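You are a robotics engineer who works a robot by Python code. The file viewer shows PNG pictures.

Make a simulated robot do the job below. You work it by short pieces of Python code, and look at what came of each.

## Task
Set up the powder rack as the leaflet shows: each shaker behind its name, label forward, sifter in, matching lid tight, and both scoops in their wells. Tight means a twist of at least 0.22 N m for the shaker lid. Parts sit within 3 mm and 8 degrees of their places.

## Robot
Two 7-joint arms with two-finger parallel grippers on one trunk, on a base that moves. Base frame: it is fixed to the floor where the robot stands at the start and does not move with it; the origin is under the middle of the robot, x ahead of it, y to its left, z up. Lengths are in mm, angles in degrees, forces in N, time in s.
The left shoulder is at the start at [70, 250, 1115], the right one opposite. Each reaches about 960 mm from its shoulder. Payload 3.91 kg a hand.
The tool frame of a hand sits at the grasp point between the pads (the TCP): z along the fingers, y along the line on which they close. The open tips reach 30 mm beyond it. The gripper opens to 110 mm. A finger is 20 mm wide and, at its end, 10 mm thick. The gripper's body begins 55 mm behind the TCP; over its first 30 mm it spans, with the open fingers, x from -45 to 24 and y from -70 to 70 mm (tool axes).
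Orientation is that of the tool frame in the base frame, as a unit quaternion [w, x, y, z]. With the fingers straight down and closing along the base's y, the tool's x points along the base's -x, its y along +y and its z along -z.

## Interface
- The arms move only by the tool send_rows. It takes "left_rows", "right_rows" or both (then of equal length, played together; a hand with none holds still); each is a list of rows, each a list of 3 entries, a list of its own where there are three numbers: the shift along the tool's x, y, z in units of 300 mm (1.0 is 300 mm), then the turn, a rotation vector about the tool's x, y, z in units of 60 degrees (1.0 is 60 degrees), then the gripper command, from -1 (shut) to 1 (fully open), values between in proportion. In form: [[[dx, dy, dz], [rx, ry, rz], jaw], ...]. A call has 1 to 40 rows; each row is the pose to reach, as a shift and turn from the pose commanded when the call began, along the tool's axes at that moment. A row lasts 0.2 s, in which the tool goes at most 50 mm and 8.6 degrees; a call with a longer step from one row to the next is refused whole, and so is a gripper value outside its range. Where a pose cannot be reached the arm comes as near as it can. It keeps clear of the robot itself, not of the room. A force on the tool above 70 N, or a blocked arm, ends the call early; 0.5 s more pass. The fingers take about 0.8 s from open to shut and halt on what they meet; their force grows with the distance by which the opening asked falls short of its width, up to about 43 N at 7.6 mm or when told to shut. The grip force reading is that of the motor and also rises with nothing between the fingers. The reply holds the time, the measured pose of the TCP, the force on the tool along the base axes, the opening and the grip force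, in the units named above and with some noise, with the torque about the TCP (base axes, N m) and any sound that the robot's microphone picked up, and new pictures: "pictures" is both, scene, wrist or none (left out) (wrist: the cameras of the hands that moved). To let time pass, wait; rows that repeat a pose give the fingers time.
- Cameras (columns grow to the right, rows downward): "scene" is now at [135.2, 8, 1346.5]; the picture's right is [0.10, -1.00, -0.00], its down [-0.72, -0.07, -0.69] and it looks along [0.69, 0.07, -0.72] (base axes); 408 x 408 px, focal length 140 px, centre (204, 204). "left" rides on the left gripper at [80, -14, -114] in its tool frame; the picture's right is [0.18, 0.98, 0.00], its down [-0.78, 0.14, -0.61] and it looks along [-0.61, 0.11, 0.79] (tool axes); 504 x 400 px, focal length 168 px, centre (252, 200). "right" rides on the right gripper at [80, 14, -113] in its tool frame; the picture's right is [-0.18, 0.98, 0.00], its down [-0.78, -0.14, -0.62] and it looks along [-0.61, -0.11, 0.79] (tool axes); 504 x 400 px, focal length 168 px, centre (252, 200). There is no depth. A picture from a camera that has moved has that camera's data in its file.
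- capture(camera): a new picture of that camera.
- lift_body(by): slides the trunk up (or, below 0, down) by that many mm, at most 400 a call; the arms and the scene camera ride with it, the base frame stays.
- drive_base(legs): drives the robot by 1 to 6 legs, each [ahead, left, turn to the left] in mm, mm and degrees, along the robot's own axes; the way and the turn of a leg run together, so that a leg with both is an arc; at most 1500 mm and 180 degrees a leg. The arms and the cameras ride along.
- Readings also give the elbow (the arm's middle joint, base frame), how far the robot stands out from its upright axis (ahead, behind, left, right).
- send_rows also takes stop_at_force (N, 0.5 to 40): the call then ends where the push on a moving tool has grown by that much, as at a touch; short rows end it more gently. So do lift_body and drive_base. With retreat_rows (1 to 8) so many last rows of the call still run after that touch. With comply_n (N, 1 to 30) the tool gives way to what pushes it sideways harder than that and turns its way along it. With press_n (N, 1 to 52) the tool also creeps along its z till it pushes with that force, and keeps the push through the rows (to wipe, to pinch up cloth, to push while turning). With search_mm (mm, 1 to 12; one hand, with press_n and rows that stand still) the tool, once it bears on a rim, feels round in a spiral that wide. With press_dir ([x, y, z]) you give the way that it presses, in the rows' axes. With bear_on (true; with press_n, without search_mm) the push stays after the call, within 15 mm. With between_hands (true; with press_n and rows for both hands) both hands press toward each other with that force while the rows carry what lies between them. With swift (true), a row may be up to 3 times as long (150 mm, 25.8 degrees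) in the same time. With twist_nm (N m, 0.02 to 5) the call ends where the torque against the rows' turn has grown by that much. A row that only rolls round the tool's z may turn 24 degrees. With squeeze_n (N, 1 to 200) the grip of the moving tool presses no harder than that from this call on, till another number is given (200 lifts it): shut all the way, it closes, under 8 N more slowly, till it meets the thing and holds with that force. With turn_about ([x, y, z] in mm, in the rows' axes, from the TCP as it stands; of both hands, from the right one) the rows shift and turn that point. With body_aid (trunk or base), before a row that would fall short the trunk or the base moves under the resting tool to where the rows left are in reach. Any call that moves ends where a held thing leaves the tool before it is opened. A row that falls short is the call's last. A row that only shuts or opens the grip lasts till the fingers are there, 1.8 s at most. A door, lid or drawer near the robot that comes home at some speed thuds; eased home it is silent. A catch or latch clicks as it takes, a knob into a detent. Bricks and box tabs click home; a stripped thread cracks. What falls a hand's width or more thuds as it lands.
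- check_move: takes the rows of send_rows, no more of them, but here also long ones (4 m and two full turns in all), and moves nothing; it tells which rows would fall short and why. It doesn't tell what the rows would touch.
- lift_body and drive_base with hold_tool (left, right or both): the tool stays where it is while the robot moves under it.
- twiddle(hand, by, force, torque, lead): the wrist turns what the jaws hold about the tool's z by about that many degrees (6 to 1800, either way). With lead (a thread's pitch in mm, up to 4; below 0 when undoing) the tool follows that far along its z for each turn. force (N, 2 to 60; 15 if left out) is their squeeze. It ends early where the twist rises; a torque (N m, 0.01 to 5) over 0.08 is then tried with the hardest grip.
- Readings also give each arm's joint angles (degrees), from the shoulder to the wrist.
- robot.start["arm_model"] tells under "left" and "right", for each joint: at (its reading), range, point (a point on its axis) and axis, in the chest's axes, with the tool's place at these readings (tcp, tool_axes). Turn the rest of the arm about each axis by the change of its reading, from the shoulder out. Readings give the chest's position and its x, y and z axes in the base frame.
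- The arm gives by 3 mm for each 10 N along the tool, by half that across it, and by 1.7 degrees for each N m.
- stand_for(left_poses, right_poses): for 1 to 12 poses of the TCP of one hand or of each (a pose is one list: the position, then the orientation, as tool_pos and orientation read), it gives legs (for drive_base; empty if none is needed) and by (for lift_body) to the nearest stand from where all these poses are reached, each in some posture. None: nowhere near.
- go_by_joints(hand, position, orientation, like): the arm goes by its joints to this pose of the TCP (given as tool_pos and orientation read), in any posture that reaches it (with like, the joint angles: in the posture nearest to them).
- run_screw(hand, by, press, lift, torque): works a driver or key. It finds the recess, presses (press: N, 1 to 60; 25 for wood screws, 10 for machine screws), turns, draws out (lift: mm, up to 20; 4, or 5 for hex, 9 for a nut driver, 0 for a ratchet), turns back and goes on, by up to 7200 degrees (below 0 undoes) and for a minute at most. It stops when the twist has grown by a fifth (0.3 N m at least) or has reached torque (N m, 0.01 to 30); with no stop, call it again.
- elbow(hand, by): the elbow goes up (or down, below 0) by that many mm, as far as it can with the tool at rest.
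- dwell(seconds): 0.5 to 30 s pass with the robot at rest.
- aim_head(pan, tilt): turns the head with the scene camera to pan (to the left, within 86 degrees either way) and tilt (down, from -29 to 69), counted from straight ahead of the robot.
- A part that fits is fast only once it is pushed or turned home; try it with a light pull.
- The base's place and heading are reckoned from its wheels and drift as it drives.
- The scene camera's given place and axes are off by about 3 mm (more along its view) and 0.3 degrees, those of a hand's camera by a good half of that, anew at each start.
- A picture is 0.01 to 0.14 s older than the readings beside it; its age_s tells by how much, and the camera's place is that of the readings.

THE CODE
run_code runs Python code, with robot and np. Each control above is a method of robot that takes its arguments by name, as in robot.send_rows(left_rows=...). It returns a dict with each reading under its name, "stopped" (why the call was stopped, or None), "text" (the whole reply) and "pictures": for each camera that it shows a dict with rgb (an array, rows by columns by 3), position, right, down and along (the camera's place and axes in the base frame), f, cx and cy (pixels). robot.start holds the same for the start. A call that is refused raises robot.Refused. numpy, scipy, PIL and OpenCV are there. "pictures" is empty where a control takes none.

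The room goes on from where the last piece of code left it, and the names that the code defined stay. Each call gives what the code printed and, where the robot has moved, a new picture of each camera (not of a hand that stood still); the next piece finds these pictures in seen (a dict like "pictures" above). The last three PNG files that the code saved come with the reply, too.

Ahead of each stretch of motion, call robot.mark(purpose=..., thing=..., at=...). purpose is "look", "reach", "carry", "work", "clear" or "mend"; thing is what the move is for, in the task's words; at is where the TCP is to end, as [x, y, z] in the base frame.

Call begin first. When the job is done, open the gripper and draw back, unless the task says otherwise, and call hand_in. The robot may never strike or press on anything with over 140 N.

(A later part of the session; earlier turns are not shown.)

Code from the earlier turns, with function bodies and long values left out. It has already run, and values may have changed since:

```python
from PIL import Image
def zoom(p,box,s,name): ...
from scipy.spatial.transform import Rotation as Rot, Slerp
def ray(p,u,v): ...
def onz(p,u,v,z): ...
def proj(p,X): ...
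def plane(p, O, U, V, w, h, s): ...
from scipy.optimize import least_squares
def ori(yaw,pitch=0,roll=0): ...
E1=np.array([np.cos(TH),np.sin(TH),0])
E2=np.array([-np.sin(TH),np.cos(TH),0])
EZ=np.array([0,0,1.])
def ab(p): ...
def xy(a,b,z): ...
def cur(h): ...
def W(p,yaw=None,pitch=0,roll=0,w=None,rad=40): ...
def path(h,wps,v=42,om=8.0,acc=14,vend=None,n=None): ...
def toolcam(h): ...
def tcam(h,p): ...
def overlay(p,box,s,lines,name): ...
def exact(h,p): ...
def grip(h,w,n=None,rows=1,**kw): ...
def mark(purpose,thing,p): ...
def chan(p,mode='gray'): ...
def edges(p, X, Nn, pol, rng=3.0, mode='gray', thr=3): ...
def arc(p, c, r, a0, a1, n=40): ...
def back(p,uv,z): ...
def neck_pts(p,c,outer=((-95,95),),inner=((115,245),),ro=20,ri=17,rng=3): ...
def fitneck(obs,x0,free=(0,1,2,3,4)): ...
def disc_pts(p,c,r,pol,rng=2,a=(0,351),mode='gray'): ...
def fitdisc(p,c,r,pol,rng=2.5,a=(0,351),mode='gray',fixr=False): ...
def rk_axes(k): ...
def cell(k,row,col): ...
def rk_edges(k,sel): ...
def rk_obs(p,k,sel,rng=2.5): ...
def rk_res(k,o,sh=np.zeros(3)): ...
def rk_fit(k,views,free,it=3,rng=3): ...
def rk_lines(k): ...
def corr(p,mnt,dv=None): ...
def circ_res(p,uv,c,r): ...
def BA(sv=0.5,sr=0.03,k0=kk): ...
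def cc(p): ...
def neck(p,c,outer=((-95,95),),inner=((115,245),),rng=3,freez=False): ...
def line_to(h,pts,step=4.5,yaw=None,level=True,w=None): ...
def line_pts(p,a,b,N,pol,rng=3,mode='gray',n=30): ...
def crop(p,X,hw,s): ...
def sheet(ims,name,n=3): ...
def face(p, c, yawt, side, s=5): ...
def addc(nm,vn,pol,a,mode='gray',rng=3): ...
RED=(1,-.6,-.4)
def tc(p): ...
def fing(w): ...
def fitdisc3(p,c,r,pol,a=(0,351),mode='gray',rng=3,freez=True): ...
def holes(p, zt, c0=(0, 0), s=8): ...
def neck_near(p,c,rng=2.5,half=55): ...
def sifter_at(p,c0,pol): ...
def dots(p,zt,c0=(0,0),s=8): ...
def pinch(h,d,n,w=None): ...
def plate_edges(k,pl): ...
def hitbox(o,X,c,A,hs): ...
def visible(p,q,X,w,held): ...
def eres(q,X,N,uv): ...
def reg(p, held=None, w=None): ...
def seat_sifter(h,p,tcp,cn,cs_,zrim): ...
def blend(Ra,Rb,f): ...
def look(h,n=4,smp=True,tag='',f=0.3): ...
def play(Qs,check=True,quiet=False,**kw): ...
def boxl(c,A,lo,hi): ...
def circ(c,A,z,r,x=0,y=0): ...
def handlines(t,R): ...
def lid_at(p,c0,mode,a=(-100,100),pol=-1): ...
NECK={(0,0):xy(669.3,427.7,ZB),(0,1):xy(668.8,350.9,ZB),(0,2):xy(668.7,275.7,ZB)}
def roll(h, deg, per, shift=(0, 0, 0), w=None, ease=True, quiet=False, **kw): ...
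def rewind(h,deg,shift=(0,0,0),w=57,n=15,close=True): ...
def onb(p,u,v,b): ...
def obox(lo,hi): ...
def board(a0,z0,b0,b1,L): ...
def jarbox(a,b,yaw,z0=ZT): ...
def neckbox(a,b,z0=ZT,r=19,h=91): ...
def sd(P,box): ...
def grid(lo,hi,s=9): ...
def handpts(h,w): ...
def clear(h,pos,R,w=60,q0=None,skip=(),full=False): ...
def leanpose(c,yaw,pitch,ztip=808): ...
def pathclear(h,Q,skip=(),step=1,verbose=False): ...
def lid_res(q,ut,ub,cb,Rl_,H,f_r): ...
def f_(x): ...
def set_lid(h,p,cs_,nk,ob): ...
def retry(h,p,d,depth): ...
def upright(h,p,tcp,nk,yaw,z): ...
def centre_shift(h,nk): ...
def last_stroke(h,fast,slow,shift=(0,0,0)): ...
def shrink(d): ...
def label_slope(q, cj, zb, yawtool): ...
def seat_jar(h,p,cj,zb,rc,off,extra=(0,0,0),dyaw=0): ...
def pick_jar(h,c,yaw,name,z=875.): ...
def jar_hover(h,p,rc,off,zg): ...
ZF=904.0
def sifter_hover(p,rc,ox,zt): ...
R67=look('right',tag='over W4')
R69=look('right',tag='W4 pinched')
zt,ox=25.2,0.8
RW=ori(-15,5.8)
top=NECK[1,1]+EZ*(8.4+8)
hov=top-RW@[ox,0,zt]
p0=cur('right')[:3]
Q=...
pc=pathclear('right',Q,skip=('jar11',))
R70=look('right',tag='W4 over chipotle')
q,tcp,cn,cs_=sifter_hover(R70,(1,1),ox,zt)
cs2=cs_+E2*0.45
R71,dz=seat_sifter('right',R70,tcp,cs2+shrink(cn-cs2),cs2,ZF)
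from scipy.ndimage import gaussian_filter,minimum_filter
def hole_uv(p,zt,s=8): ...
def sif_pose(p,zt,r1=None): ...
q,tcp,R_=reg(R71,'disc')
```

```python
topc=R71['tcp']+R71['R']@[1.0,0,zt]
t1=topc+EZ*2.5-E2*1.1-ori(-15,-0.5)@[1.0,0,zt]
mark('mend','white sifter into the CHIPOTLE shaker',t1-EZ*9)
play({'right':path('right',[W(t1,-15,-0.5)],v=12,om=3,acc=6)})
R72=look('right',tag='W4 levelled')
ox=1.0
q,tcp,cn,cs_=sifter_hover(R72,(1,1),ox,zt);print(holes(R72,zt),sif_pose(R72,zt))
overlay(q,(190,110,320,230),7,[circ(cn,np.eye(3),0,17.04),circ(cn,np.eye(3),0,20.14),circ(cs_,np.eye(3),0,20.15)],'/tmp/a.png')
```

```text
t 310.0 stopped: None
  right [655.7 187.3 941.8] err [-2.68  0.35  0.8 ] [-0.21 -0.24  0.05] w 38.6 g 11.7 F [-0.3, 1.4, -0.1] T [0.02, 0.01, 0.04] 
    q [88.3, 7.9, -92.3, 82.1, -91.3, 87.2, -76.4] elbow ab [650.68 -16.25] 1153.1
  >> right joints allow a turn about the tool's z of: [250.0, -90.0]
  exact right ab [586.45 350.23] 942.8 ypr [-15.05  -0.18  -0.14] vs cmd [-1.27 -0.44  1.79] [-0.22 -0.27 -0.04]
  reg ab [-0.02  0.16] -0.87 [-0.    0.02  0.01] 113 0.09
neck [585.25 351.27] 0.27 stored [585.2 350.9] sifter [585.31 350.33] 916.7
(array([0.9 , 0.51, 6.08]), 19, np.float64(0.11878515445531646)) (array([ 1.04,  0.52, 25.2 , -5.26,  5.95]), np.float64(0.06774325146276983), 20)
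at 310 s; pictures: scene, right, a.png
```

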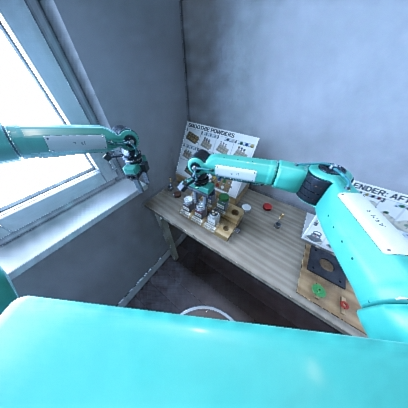

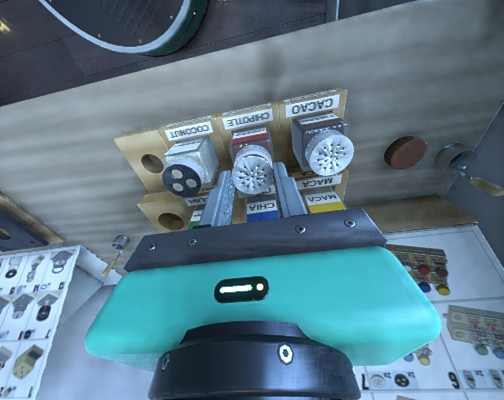

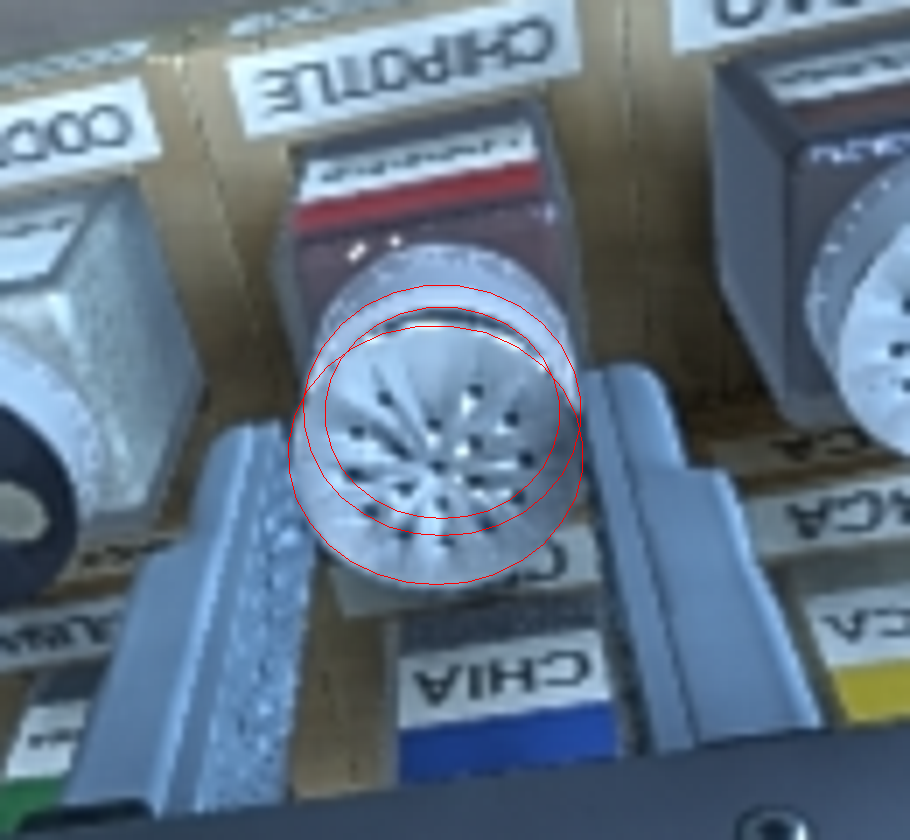

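```python
mark('carry','white sifter into the CHIPOTLE shaker',np.r_[cn[:2],ZF+30])
R73,dz=seat_sifter('right',R72,tcp,cs_-E1*0.3,cs_,ZF)
print(holes(R73,zt))
zoom(R73,(190,110,320,230),7,'/tmp/a.png')
```

```text
t 311.6 stopped: stopped in row 5 (right hand): the force on the tool changed by as much as was asked; the commanded pose now lies on the row's line, as far along as the tool got
  right [656.6 188.1 933.1] err [0. 0. 0.] [-0.15 -0.16  0.07] w 38.6 g 11.8 F [-1.8, -0.2, 0.6] T [0.02, 0.02, 0.02] 
    q [87.7, 7.8, -92.7, 81.8, -91.9, 86.6, -76.4] elbow ab [649.09 -14.19] 1148.6
  >> right joints allow a turn about the tool's z of: [250.0, -90.0]
  >> stopped in row 5 (right hand): the force on the tool changed by as much as was asked; the commanded pose now lies on the row's line, as far along as the tool got
  exact right ab [585.23 351.42] 933.9 ypr [-14.98  -0.25  -0.11] vs cmd [-0.35 -0.12  0.78] [-0.11 -0.13  0.03]
  reg ab [ 1.08 -0.32] -0.18 [-0.02 -0.01 -0.05] 106 0.1
tips above rim -0.26 tcp [586.34 351.01] wanted [586.1  350.39]
(array([0.83, 0.46, 6.07]), 21, np.float64(0.1951430898404083))
at 312 s; pictures: scene, right, a.png
```

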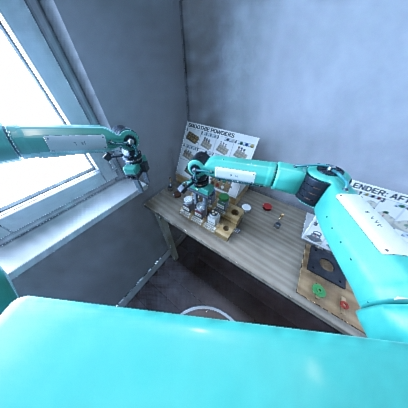

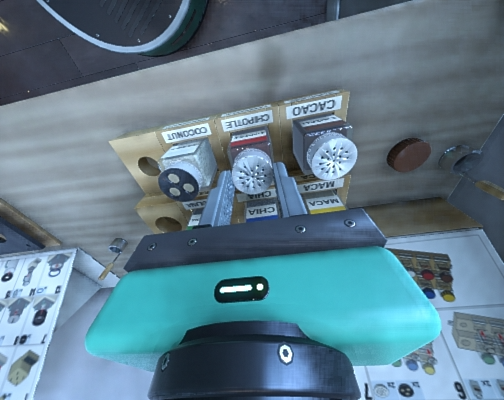

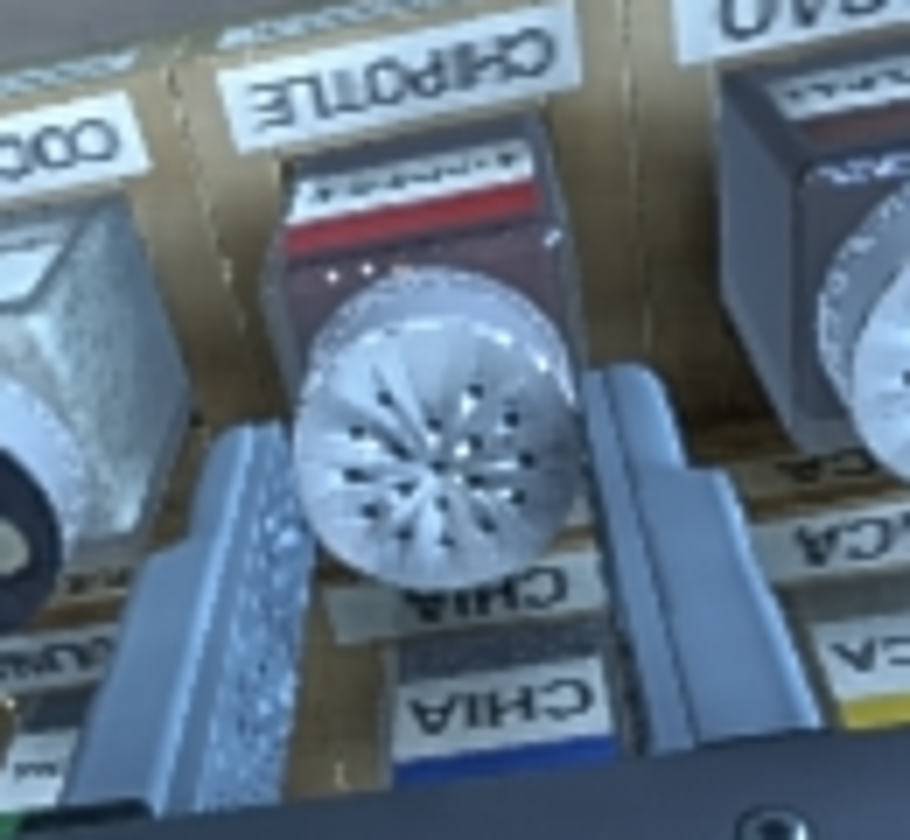

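```python
mark('clear','white sifter in CHIPOTLE',R73['tcp'])
grip('right',48)
R74=look('right',tag='chipotle sifter released');q,tcp,R_=reg(R74)
h_=holes(R74,27.7);c_=tcp+R_@[h_[0][0],h_[0][1],27.7];print(h_,ab(c_),c_[2],sif_pose(R74,27.7))
zoom(R74,(140,110,380,230),5,'/tmp/a.png')
cR,o1,o2=lid_at(R67,xy(862,88.6,818),RED,a=(0,351));print(ab(cR))
cR2,e=fitdisc3(cc(R67),xy(862,88.6,818),23.8,-1,a=(-60,150),mode=RED,freez=False);print(ab(cR2),e)
overlay(cc(R67),(290,50,400,150),8,[circ(cR,np.eye(3),0,23.8),circ(cR2,np.eye(3),0,23.8)],'/tmp/b.png')
for yaw in (-15,0,15,25,30):
    o=clear('right',np.r_[cR2[:2],836],ori(yaw),64,full=True);print(yaw,o[2][:3],round(o[1],1),o[0].round())
```

```text
t 312.2 stopped: None
  right [657. 188. 933.] err [ 0.75  0.02 -0.88] [-0.23 -0.1   0.06] w 47.6 g 0.1 F [-0.3, -0.8, 0.9] T [-0.01, -0.02, -0.01] 
    q [87.7, 7.8, -92.7, 81.8, -91.8, 86.7, -76.5] elbow ab [649.09 -14.19] 1148.6
  >> right joints allow a turn about the tool's z of: [250.0, -90.0]
  exact right ab [585.57 351.33] 933.7 ypr [-15.    -0.27  -0.2 ] vs cmd [ 0.3  -0.18 -0.22] [-0.15 -0.05  0.01]
  reg ab [ 1.06 -0.33] -0.04 [-0.02 -0.02 -0.04] 110 0.11
(array([1.2 , 1.37, 5.91]), 23, np.float64(0.20028266981629272)) [585.34 352.17] 905.9583753351541 (array([ 1.26,  1.35, 27.7 , -5.16,  5.82]), np.float64(0.16692441779516187), 22)
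in tool [47.35 79.81 35.6 ] 0.24 free z [47.54 79.47 34.87] 0.2
[862.79  89.54]
[862.71  89.64] 0.22164664285059762
-15 [(43.0, 'wrist', 'wall'), (51.0, 'fore', 'wall'), (58.0, 'motor', 'wall')] 0.0 [  80.   38.  -95.   71.  -94.   77. -117.]
0 [(43.0, 'wrist', 'wall'), (49.0, 'motor', 'wall'), (51.0, 'fore', 'wall')] 0.0 [  80.   38.  -95.   71.  -94.   77. -132.]
15 [(43.0, 'wrist', 'wall'), (44.0, 'motor', 'wall'), (51.0, 'fore', 'wall')] 0.0 [  80.   38.  -95.   71.  -94.   77. -147.]
25 [(43.0, 'motor', 'wall'), (43.0, 'wrist', 'wall'), (45.0, 'body', 'wall')] 0.0 [  80.   38.  -95.   71.  -94.   77. -157.]
30 [(42.0, 'body', 'wall'), (43.0, 'motor', 'wall'), (43.0, 'wrist', 'wall')] 0.0 [  80.   38.  -95.   71.  -94.   77. -162.]
at 312 s; pictures: scene, right, a.png, b.png
```

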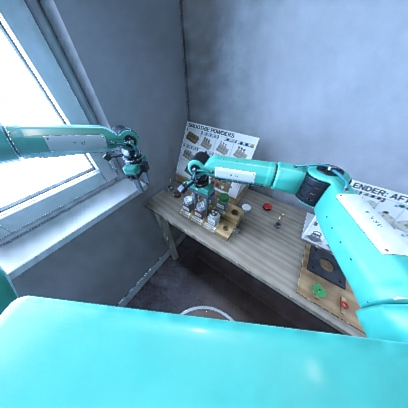

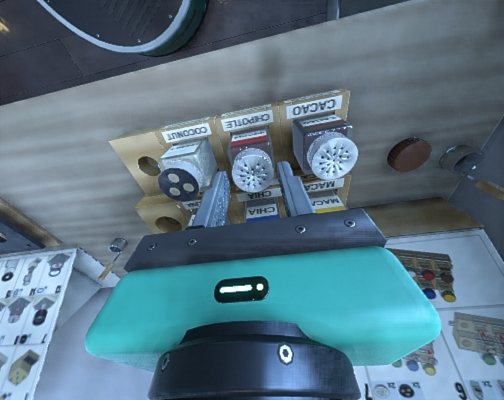

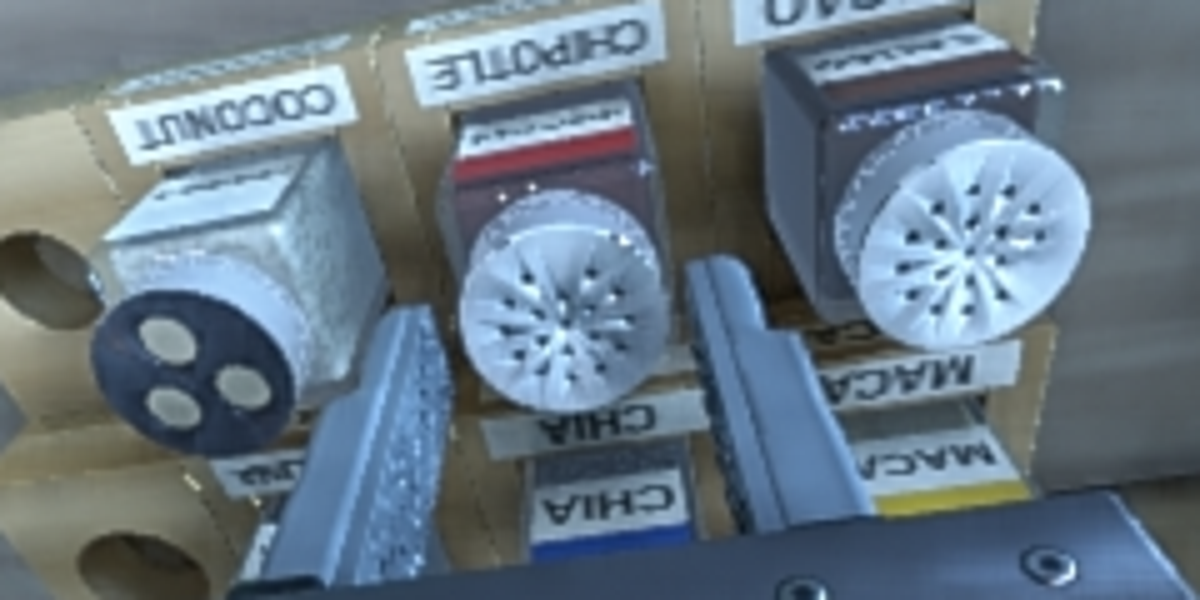

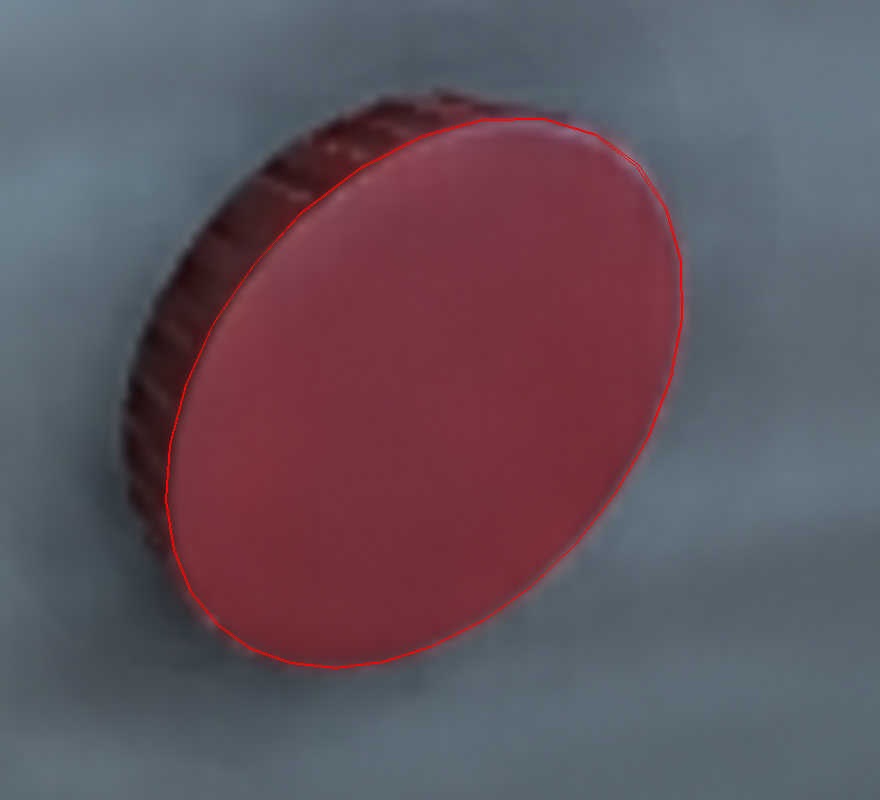

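```python
L=[]
for rc,cc_ in (((1,1),xy(585.3,352.0,906)),((1,0),NECK[1,0]+2*EZ),((1,2),NECK[1,2]+2*EZ)):
    L+= [circ(cc_,np.eye(3),0,20.15),circ(cc_,np.eye(3),-15,20.15)]
overlay(q,(215,130,295,205),12,L,'/tmp/a.png');zoom(R74,(215,130,295,205),12,'/tmp/b.png')
P,uv=hole_uv(R74,27.7);c=np.array([1.25,1.35]);d=np.linalg.norm(P-c,axis=1);an=np.degrees(np.arctan2(*(P-c).T[::-1]))
print(np.c_[d,an][np.argsort(d)].round(1).T)
```

```text
[[   0.3    5.9    5.9    5.9    6.1    6.2    6.3    8.6   11.6   11.6
    11.7   11.8   11.8   11.8   11.9   11.9   12.2   12.2   12.3   12.4
    15.2   15.8]
 [ -60.9  -57.9  127.9   62.5 -170.8 -117.7    1.4  154.    32.8  126.2
    -6.    64.3  -57.4 -145.4  -87.6 -116.9   94.7  157.   -27.8 -174.3
  -128.7  -79. ]]
at 312 s; pictures: a.png, b.png
```

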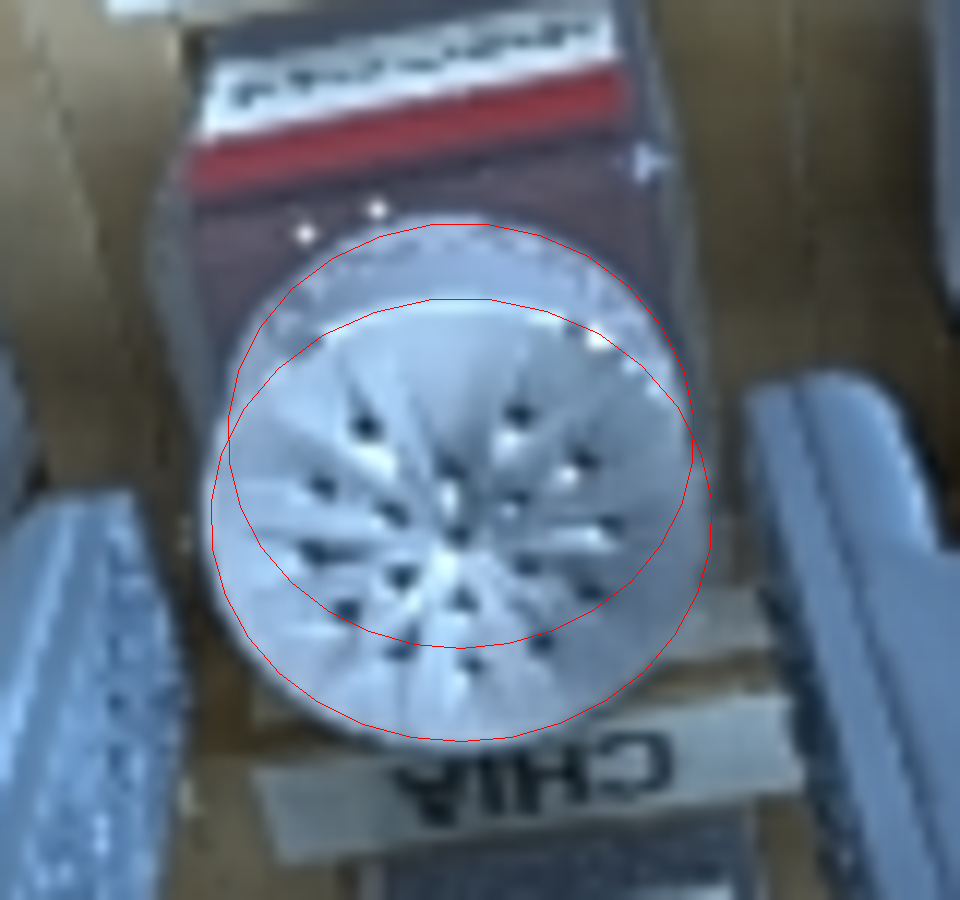

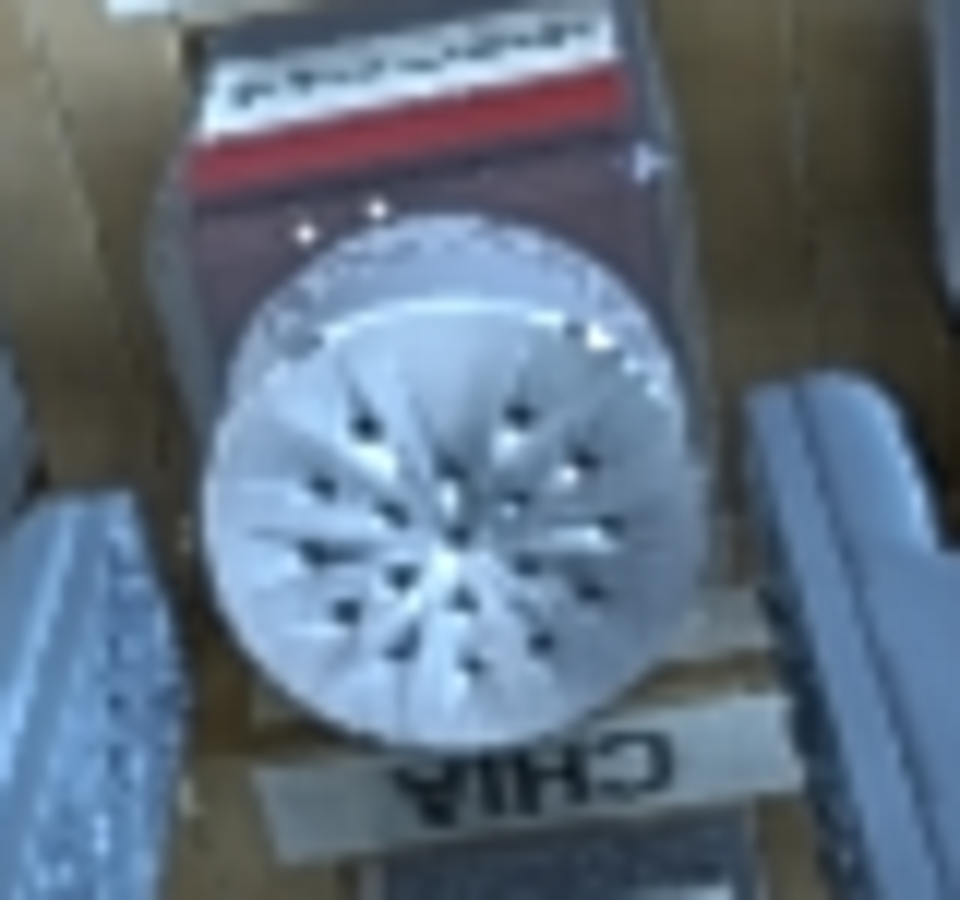

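```python
NECK[1,1]=xy(585.3,351.5,ZF)
cR=xy(862.5,89.2,818);hov=np.r_[cR[:2],862]
Q=path('right',[W(xy(590,346,1012),-13,w=50,rad=40),W(xy(760,170,1012),10,w=64,rad=90),W(np.r_[cR[:2],915],22,w=64,rad=60),W(hov,22,w=64)])
pc=pathclear('right',Q,skip=('jar11',));print(len(Q),pc)
assert pc[0][0][0][0]>14
mark('reach','red lid',np.r_[cR[:2],836])
play({'right':Q})
R75=look('right',tag='over red lid')
c,o1,o2=lid_at(R75,cR,RED,a=(-63,137));print(ab(c),c[2])
overlay(cc(R75),(170,110,330,250),6,[circ(c,np.eye(3),0,23.8)],'/tmp/a.png')
```

```text
16 ([((18.0, 'fing', 'jar10'), 0), ((32.0, 'fing', 'jar12'), 1), ((37.0, 'fing', 'jar01'), 4)], array([  82.,   39.,  -93.,   72.,  -94.,   80., -154.]))
t 316.4 stopped: None
  right [ 855.  -138.   861.7] err [-1.2  -0.93 -0.3 ] [ 0.11  0.02 -0.32] w 63.0 g 0.1 F [-0.2, -0.2, 0.5] T [-0.03, 0.01, -0.01] 
    q [81.1, 39.5, -92.1, 73.4, -94.4, 80.3, -152.8] elbow ab [ 678.27 -233.61] 1115.5
  >> right joints allow a turn about the tool's z of: [320.0, -10.0]
  exact right ab [861.55  87.11] 861.3 ypr [21.77 -0.12  0.23] vs cmd [-1.46 -1.78 -0.74] [ 0.17  0.2  -0.23]
in tool [-0.36  1.55 43.27] 0.2 free z [-0.69  1.53 43.75] 0.2
[860.73  88.65] 818.0
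at 316 s; pictures: scene, right, a.png
```

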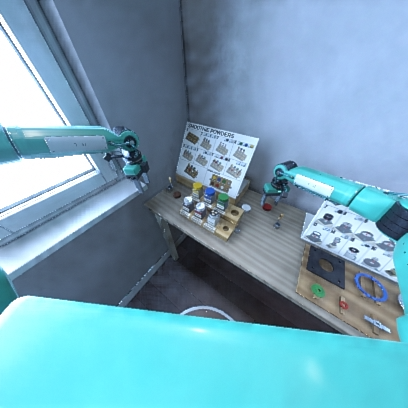

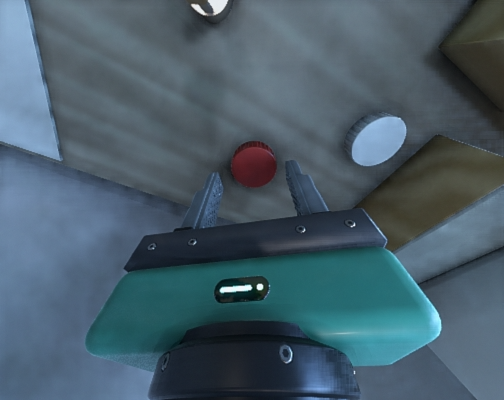

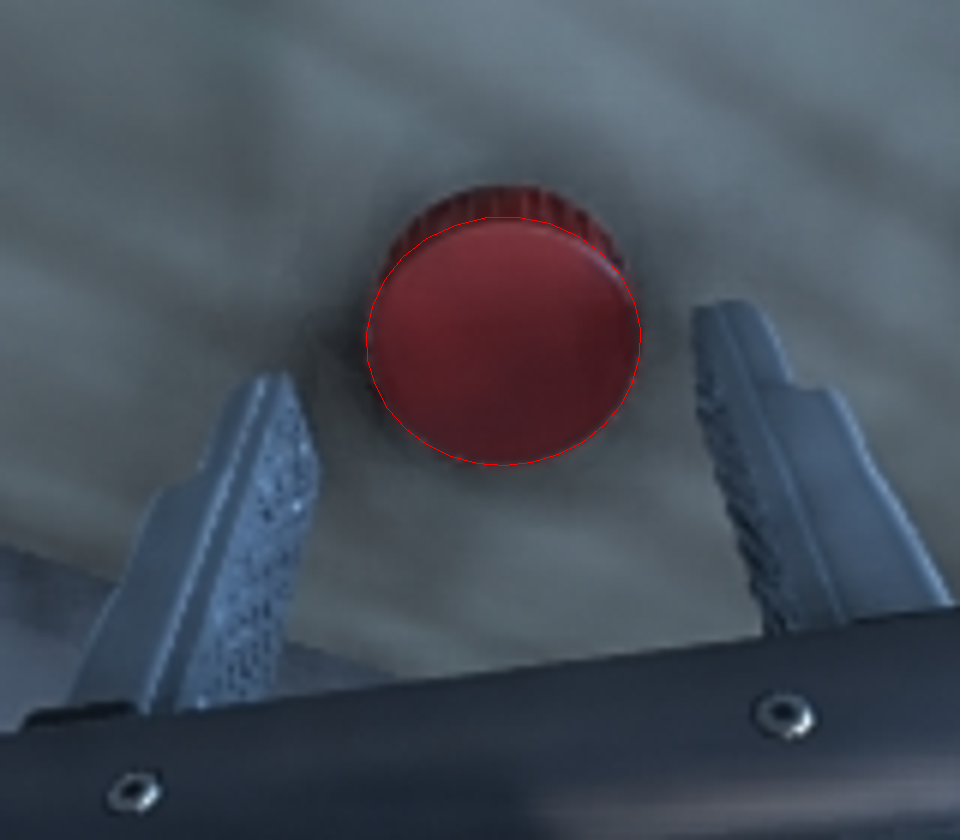

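```python
g=np.r_[c[:2],836.3]-R75['R'][:,1]*0.5
play({'right':path('right',[W(g,22,w=57)],v=14,acc=6)})
R76=look('right',tag='at red lid')
c,o1,o2=lid_at(R76,c,RED,a=(-63,137));print(ab(c),c[2])
```

```text
t 318.1 stopped: None
  right [ 855.8 -136.3  835.4] err [ 1.27  1.31 -0.9 ] [ 0.22  0.04 -0.21] w 58.4 g 0.0 F [1.1, 0.7, 0.1] T [0.03, 0.02, -0.01] 
    q [79.0, 38.6, -92.6, 72.0, -95.4, 78.1, -153.2] elbow ab [ 679.26 -228.79] 1102.4
  >> right joints allow a turn about the tool's z of: [320.0, -10.0]
  exact right ab [862.77  88.54] 835.9 ypr [21.81  0.01  0.07] vs cmd [ 1.76 -0.17 -0.42] [ 0.07  0.02 -0.19]
in tool [-0.42  0.23 17.88] 0.34 free z [-3.26 -0.06 21.27] 0.28
[862.95  88.99] 818.0
at 318 s; pictures: scene, right
```

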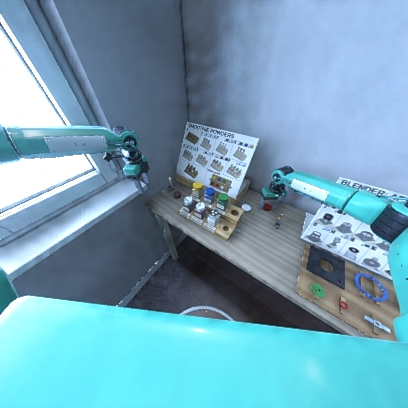

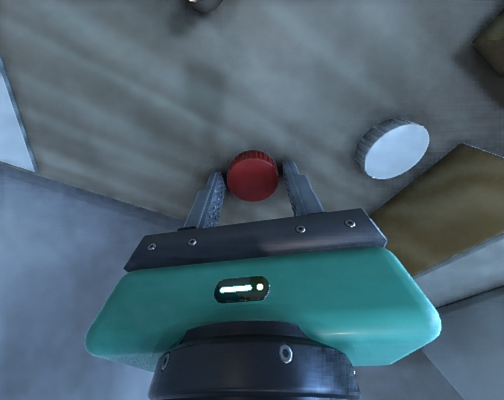

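```python
pinch('right',np.zeros(3),15)
R77=look('right',tag='red lid pinched')
c,o1,o2=lid_at(R77,c,RED,a=(-45,90));print(ab(c),c[2])
overlay(cc(R77),(200,130,310,220),8,[circ(c,np.eye(3),0,23.8),circ(c,np.eye(3),-16.3,24.2)],'/tmp/a.png')
cWh,e=fitdisc3(cc(R77),xy(785.3,182.8,818),23.8,-1,a=(-20,180),mode='gray',freez=False);print(ab(cWh),e)
overlay(cc(R77),(340,100,450,200),8,[circ(cWh,np.eye(3),0,23.8)],'/tmp/b.png')
```

```text
t 319.4 stopped: None
  right [ 856.  -135.9  835.1] err [-0.28  1.88 -0.78] [ 0.05  0.24 -0.04] w 46.7 g 12.6 F [-0.4, -0.1, 0.8] T [0.02, 0.01, 0.0] 
    q [79.0, 38.4, -92.6, 71.7, -95.3, 78.3, -153.4] elbow ab [ 680.62 -225.74] 1103.7
  >> right joints allow a turn about the tool's z of: [320.0, -10.0]
  exact right ab [861.86  88.82] 835.1 ypr [21.78 -0.26  0.09] vs cmd [-0.8   0.51 -0.78] [-0.03  0.27 -0.16]
in tool [ 0.17  0.09 17.1 ] 0.16 free z [-0.71  0.02 18.17] 0.15
[861.59  88.77] 818.0
[785.7  182.71] 0.18202323540279944
at 319 s; pictures: scene, right, a.png, b.png
```

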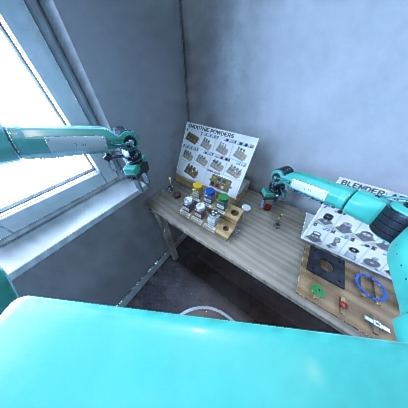

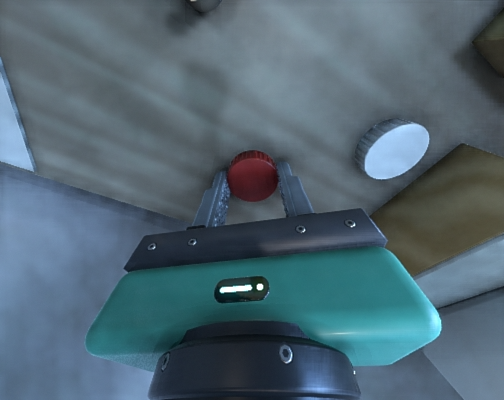

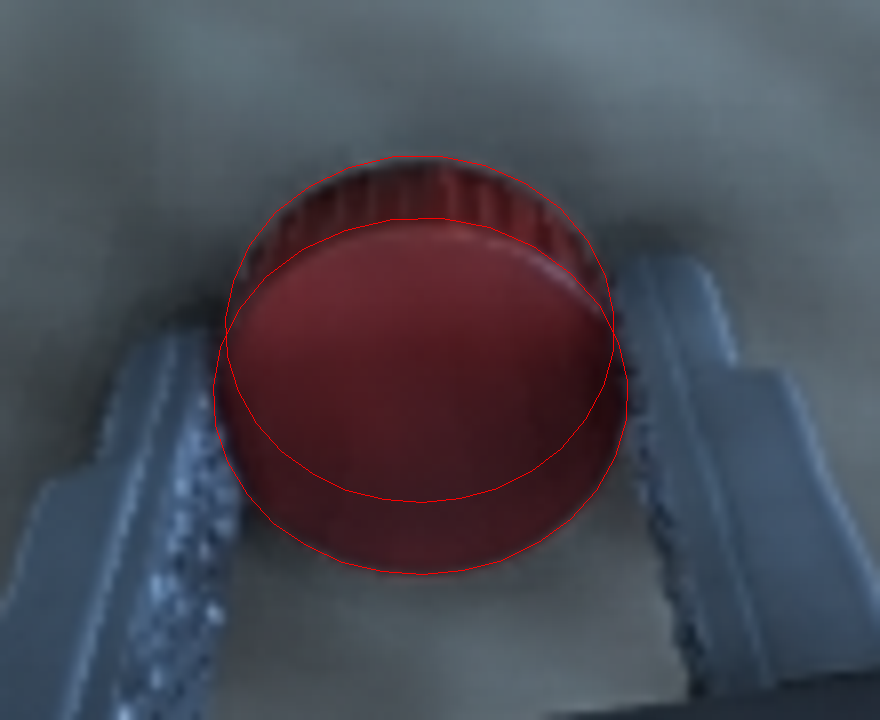

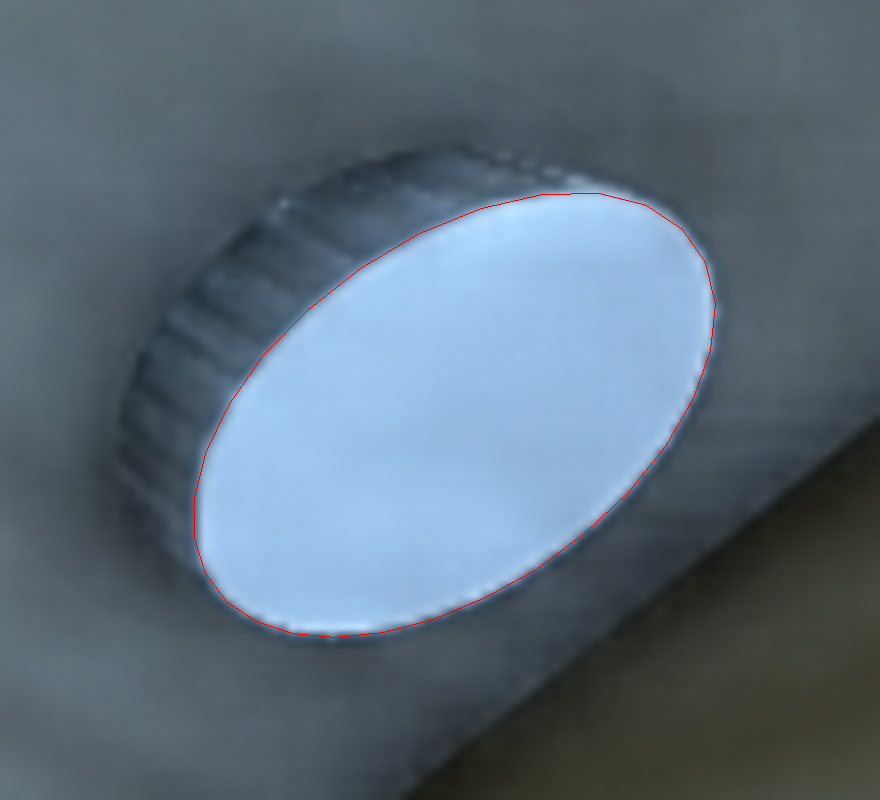

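```python
ob=np.array([0.0,0.1,33.7]);nk=NECK[1,1].copy();hov=np.r_[nk[:2],ZF+2+8+ob[2]];p0=cur('right')[:3]
Q=path('right',[W(p0+EZ*85,22,rad=60),W(xy(760,180,1018),38,rad=90),W(np.r_[nk[:2],1015],62,rad=50),W(hov,62)],vend=0.5)
pc=pathclear('right',Q,skip=('jar11',));print(len(Q),pc)
assert pc[0][0][0][0]>14
mark('carry','red lid onto the CHIPOTLE shaker',hov-EZ*15)
play({'right':Q})
R78=look('right',tag='red lid over chipotle');q,tcp,R_=reg(R78,'disc')
cs_=tcp+R_@ob;print('lid',ab(cs_),cs_[2],'neck',ab(nk))
overlay(q,(190,110,320,230),7,[circ(nk,np.eye(3),2,20.15),circ(nk,np.eye(3),-13,20.15),circ(cs_,np.eye(3),0,24),circ(cs_,np.eye(3),16.3,23.8)],'/tmp/a.png')
```

```text
18 ([((22.0, 'fing', 'jar01'), 14), ((23.0, 'fing', 'jar01'), 15), ((23.0, 'fing', 'jar01'), 16)], array([  88.,    7.,  -91.,   81.,  -92.,   88., -154.]))
t 324.0 stopped: None
  right [655.3 188.5 948.4] err [-1.03  0.46  0.7 ] [ 0.16 -0.04  0.1 ] w 46.7 g 12.6 F [0.0, -0.2, 0.6] T [0.01, 0.02, -0.01] 
    q [88.3, 7.8, -91.3, 82.3, -91.7, 88.0, -153.2] elbow ab [652.05 -15.98] 1149.2
  >> right joints allow a turn about the tool's z of: [320.0, -10.0]
  exact right ab [585.11 351.25] 949.0 ypr [62.09  0.17  0.06] vs cmd [-0.25 -0.19  1.29] [ 0.18 -0.03  0.09]
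  reg ab [ 0.22 -0.05] -0.74 [ 0.02  0.03 -0.01] 120 0.1
lid [585.15 351.33] 914.5418860882171 neck [585.3 351.5]
at 324 s; pictures: scene, right, a.png
```

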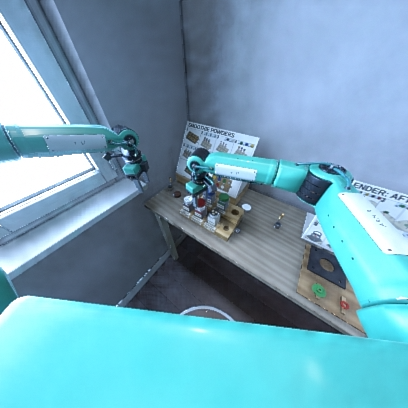

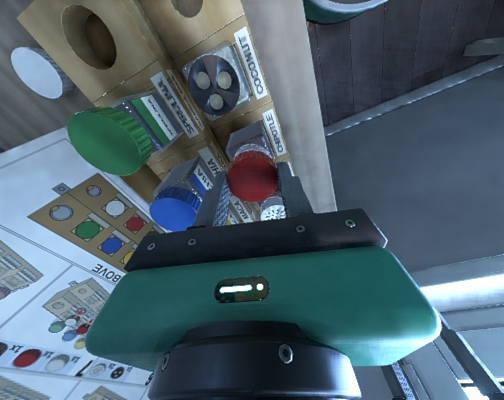

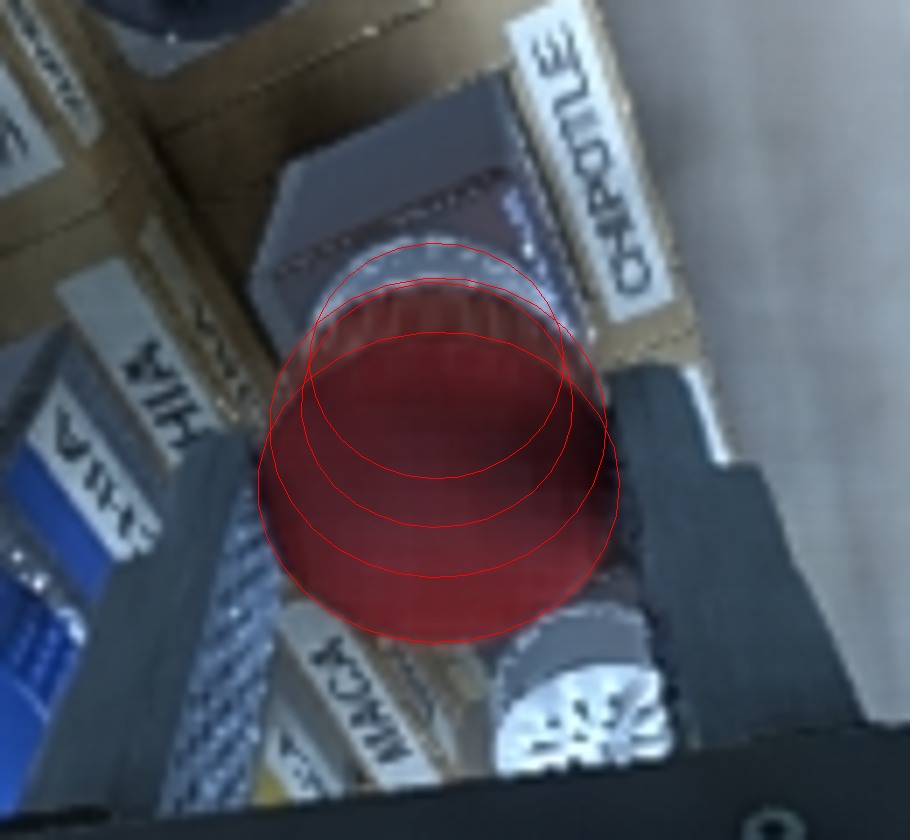

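```python
R79,q,tcp,c2=set_lid('right',R78,cs_,nk,ob)
zoom(R79,(190,110,320,230),7,'/tmp/a.png')
```

```text
t 325.6 stopped: stopped in row 5 (right hand): the force on the tool changed by as much as was asked; the commanded pose now lies on the row's line, as far along as the tool got
  right [654.5 189.2 941.7] err [0. 0. 0.] [0.05 0.07 0.08] w 46.7 g 12.5 F [0.5, 0.2, 0.3] T [-0.02, 0.02, -0.03] 
    q [87.8, 7.7, -91.6, 82.0, -92.1, 87.5, -153.3] elbow ab [651.25 -14.13] 1149.7
  >> right joints allow a turn about the tool's z of: [330.0, -10.0]
  >> stopped in row 5 (right hand): the force on the tool changed by as much as was asked; the commanded pose now lies on the row's line, as far along as the tool got
  exact right ab [585.1  352.22] 941.6 ypr [62.13  0.08  0.12] vs cmd [ 1.82 -0.41 -0.14] [0.07 0.08 0.11]
  reg ab [ 0.5  -0.43] -0.83 [ 0.01  0.01 -0.06] 114 0.1
lid [585.48 351.87] neck [585.3 351.5] depth -1.02
at 326 s; pictures: scene, right, a.png
```

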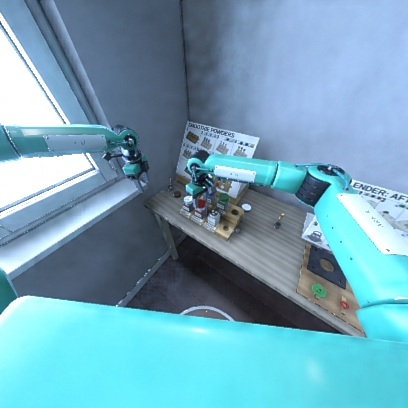

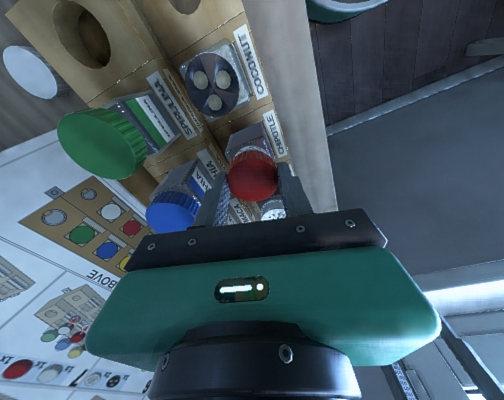

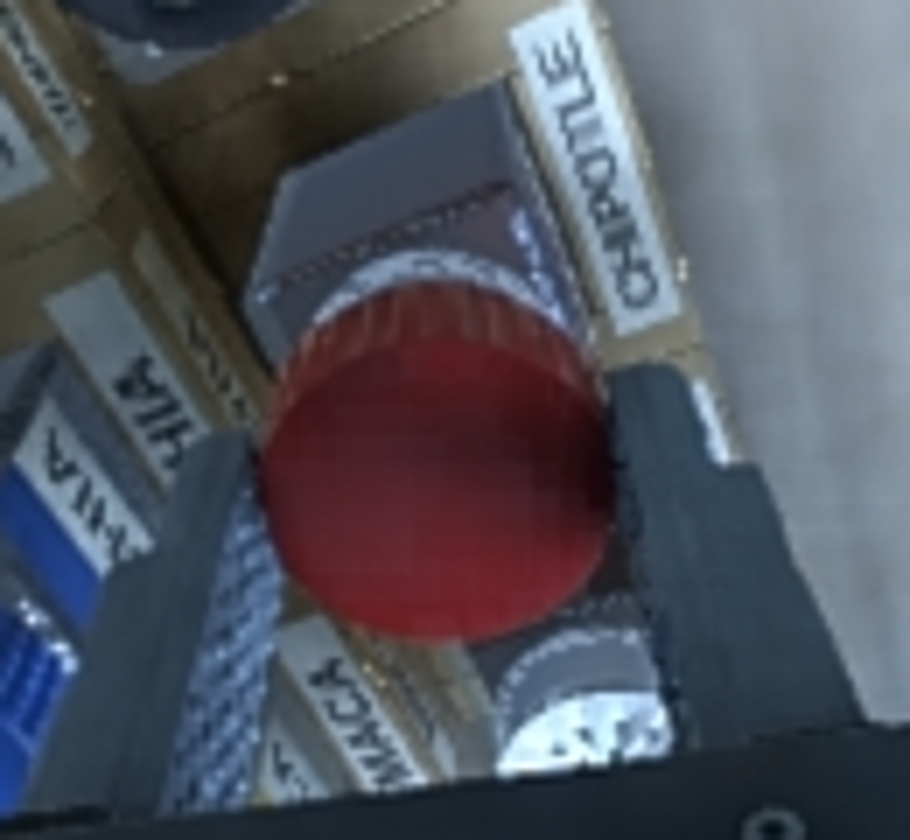

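```python
for P_ in (R77,R78,R79):
    t_=tc(P_);out=[]
    for ang in (0,180):
        zz,rr=(33.7,24) if ang==0 else (17.3,23.8)
        th=np.radians(np.linspace(ang-25,ang+25,21));X=np.c_[rr*np.cos(th),rr*np.sin(th),np.full(21,zz)];N=np.c_[np.cos(th),np.sin(th),np.zeros(21)]
        uv,k=edges(t_,X,N,-1,3,RED,thr=2);Y=np.array([onz(t_,u,v,zz) for u,v in uv]);out.append(np.median(np.hypot(Y[:,0],Y[:,1]))-rr)
    print(np.round(out,2))
a=np.hstack([np.asarray(Image.fromarray(P_['rgb'][135:215,212:292]).resize((560,560),Image.BICUBIC)) for P_ in (R78,R79)]);Image.fromarray(np.clip(a*1.4,0,255).astype(np.uint8)).save('/tmp/a.png')
```

```text
[-0.86  0.14]
[-0.82  0.42]
[-0.48  0.1 ]
at 326 s; pictures: a.png
```

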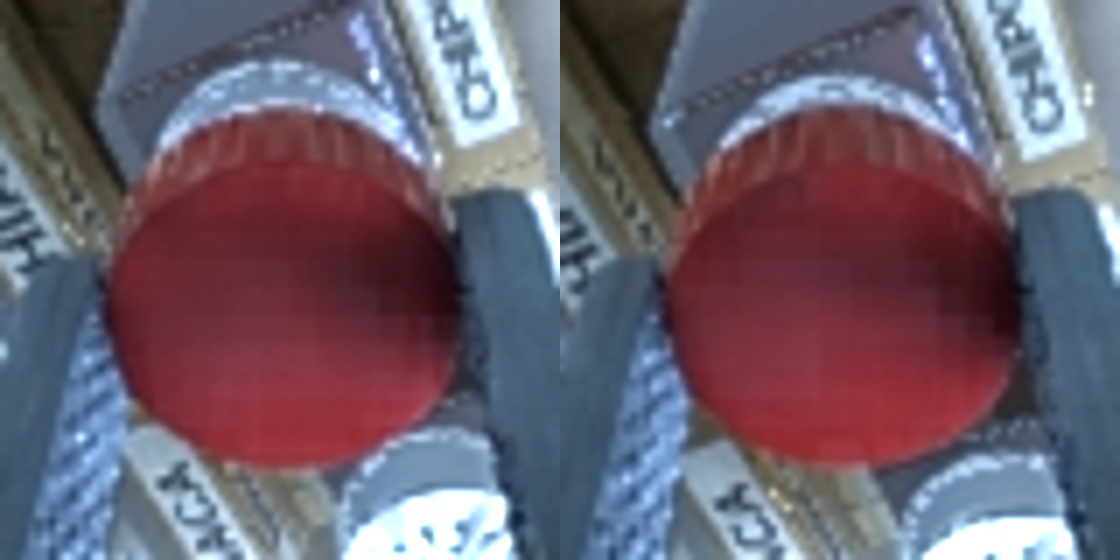

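```python
retry('right',R79,xy(-0.2,-0.8,0),14)
R80=look('right',tag='red lid on');q,tcp,R_=reg(R80,'disc');c2=tcp+R_@ob;print('lid',ab(c2),'neck',ab(nk),'depth',round(ZF+2-c2[2],2))
zoom(R80,(190,110,320,230),7,'/tmp/a.png')
```

```text
t 327.6 stopped: stopped in row 7 (right hand): the force on the tool changed by as much as was asked; the commanded pose now lies on the row's line, as far along as the tool got
  right [655.7 187.1 932.2] err [0. 0. 0.] [0.02 0.04 0.04] w 46.7 g 12.2 F [0.3, -0.2, 0.1] T [-0.01, -0.02, 0.02] 
    q [87.1, 7.9, -92.1, 82.2, -92.7, 86.9, -153.3] elbow ab [652.86 -18.97] 1145.3
  >> right joints allow a turn about the tool's z of: [330.0, -10.0]
  >> stopped in row 7 (right hand): the force on the tool changed by as much as was asked; the commanded pose now lies on the row's line, as far along as the tool got
  exact right ab [585.64 350.54] 932.2 ypr [62.1   0.08  0.09] vs cmd [ 0.71 -0.08 -0.04] [0.03 0.03 0.04]
  reg ab [ 0.18 -0.43] -0.23 [ 0.02  0.04 -0.04] 108 0.08
lid [585.63 350.21] neck [585.3 351.5] depth 7.77
at 328 s; pictures: scene, right, a.png
```

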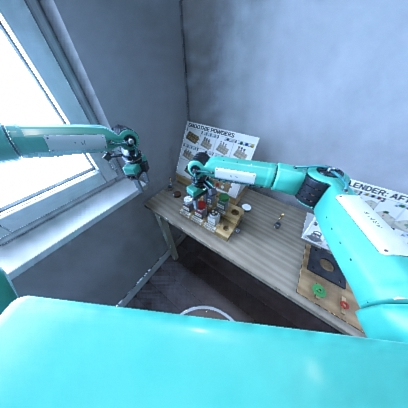

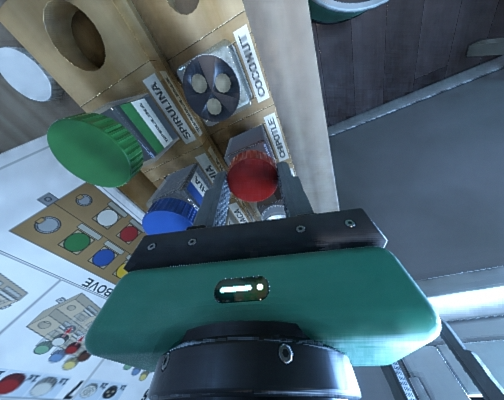

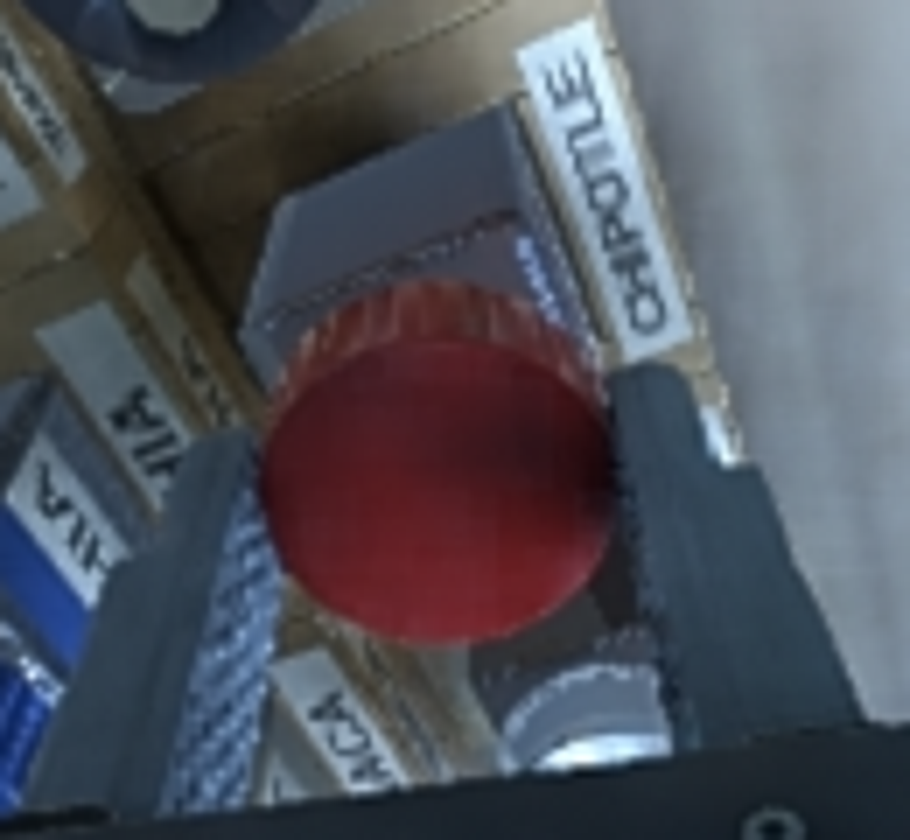

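```python
mark('work','screw the red lid tight on CHIPOTLE',np.r_[nk[:2],927])
nk=xy(585.4,350.8,ZF);NECK[1,1]=nk
r=roll('right',318,20,shift=xy(-0.1,0.4,0),press_n=4,twist_nm=0.15)
```

```text
t 331.5 stopped: None
  right [655.2 188.7 928.5] err [0. 0. 0.] [-0.27  0.12 -0.1 ] w 46.7 g 11.7 F [-1.0, -0.9, 3.8] T [0.01, 0.08, 0.02] 
    q [80.9, 7.4, -84.1, 81.7, -99.7, 93.4, 164.1] elbow ab [644.29 -15.58] 1104.3
  >> right joints allow a turn about the tool's z of: [10.0, -330.0]
  turned 318 yaw -255.9
at 332 s; pictures: scene, right
```

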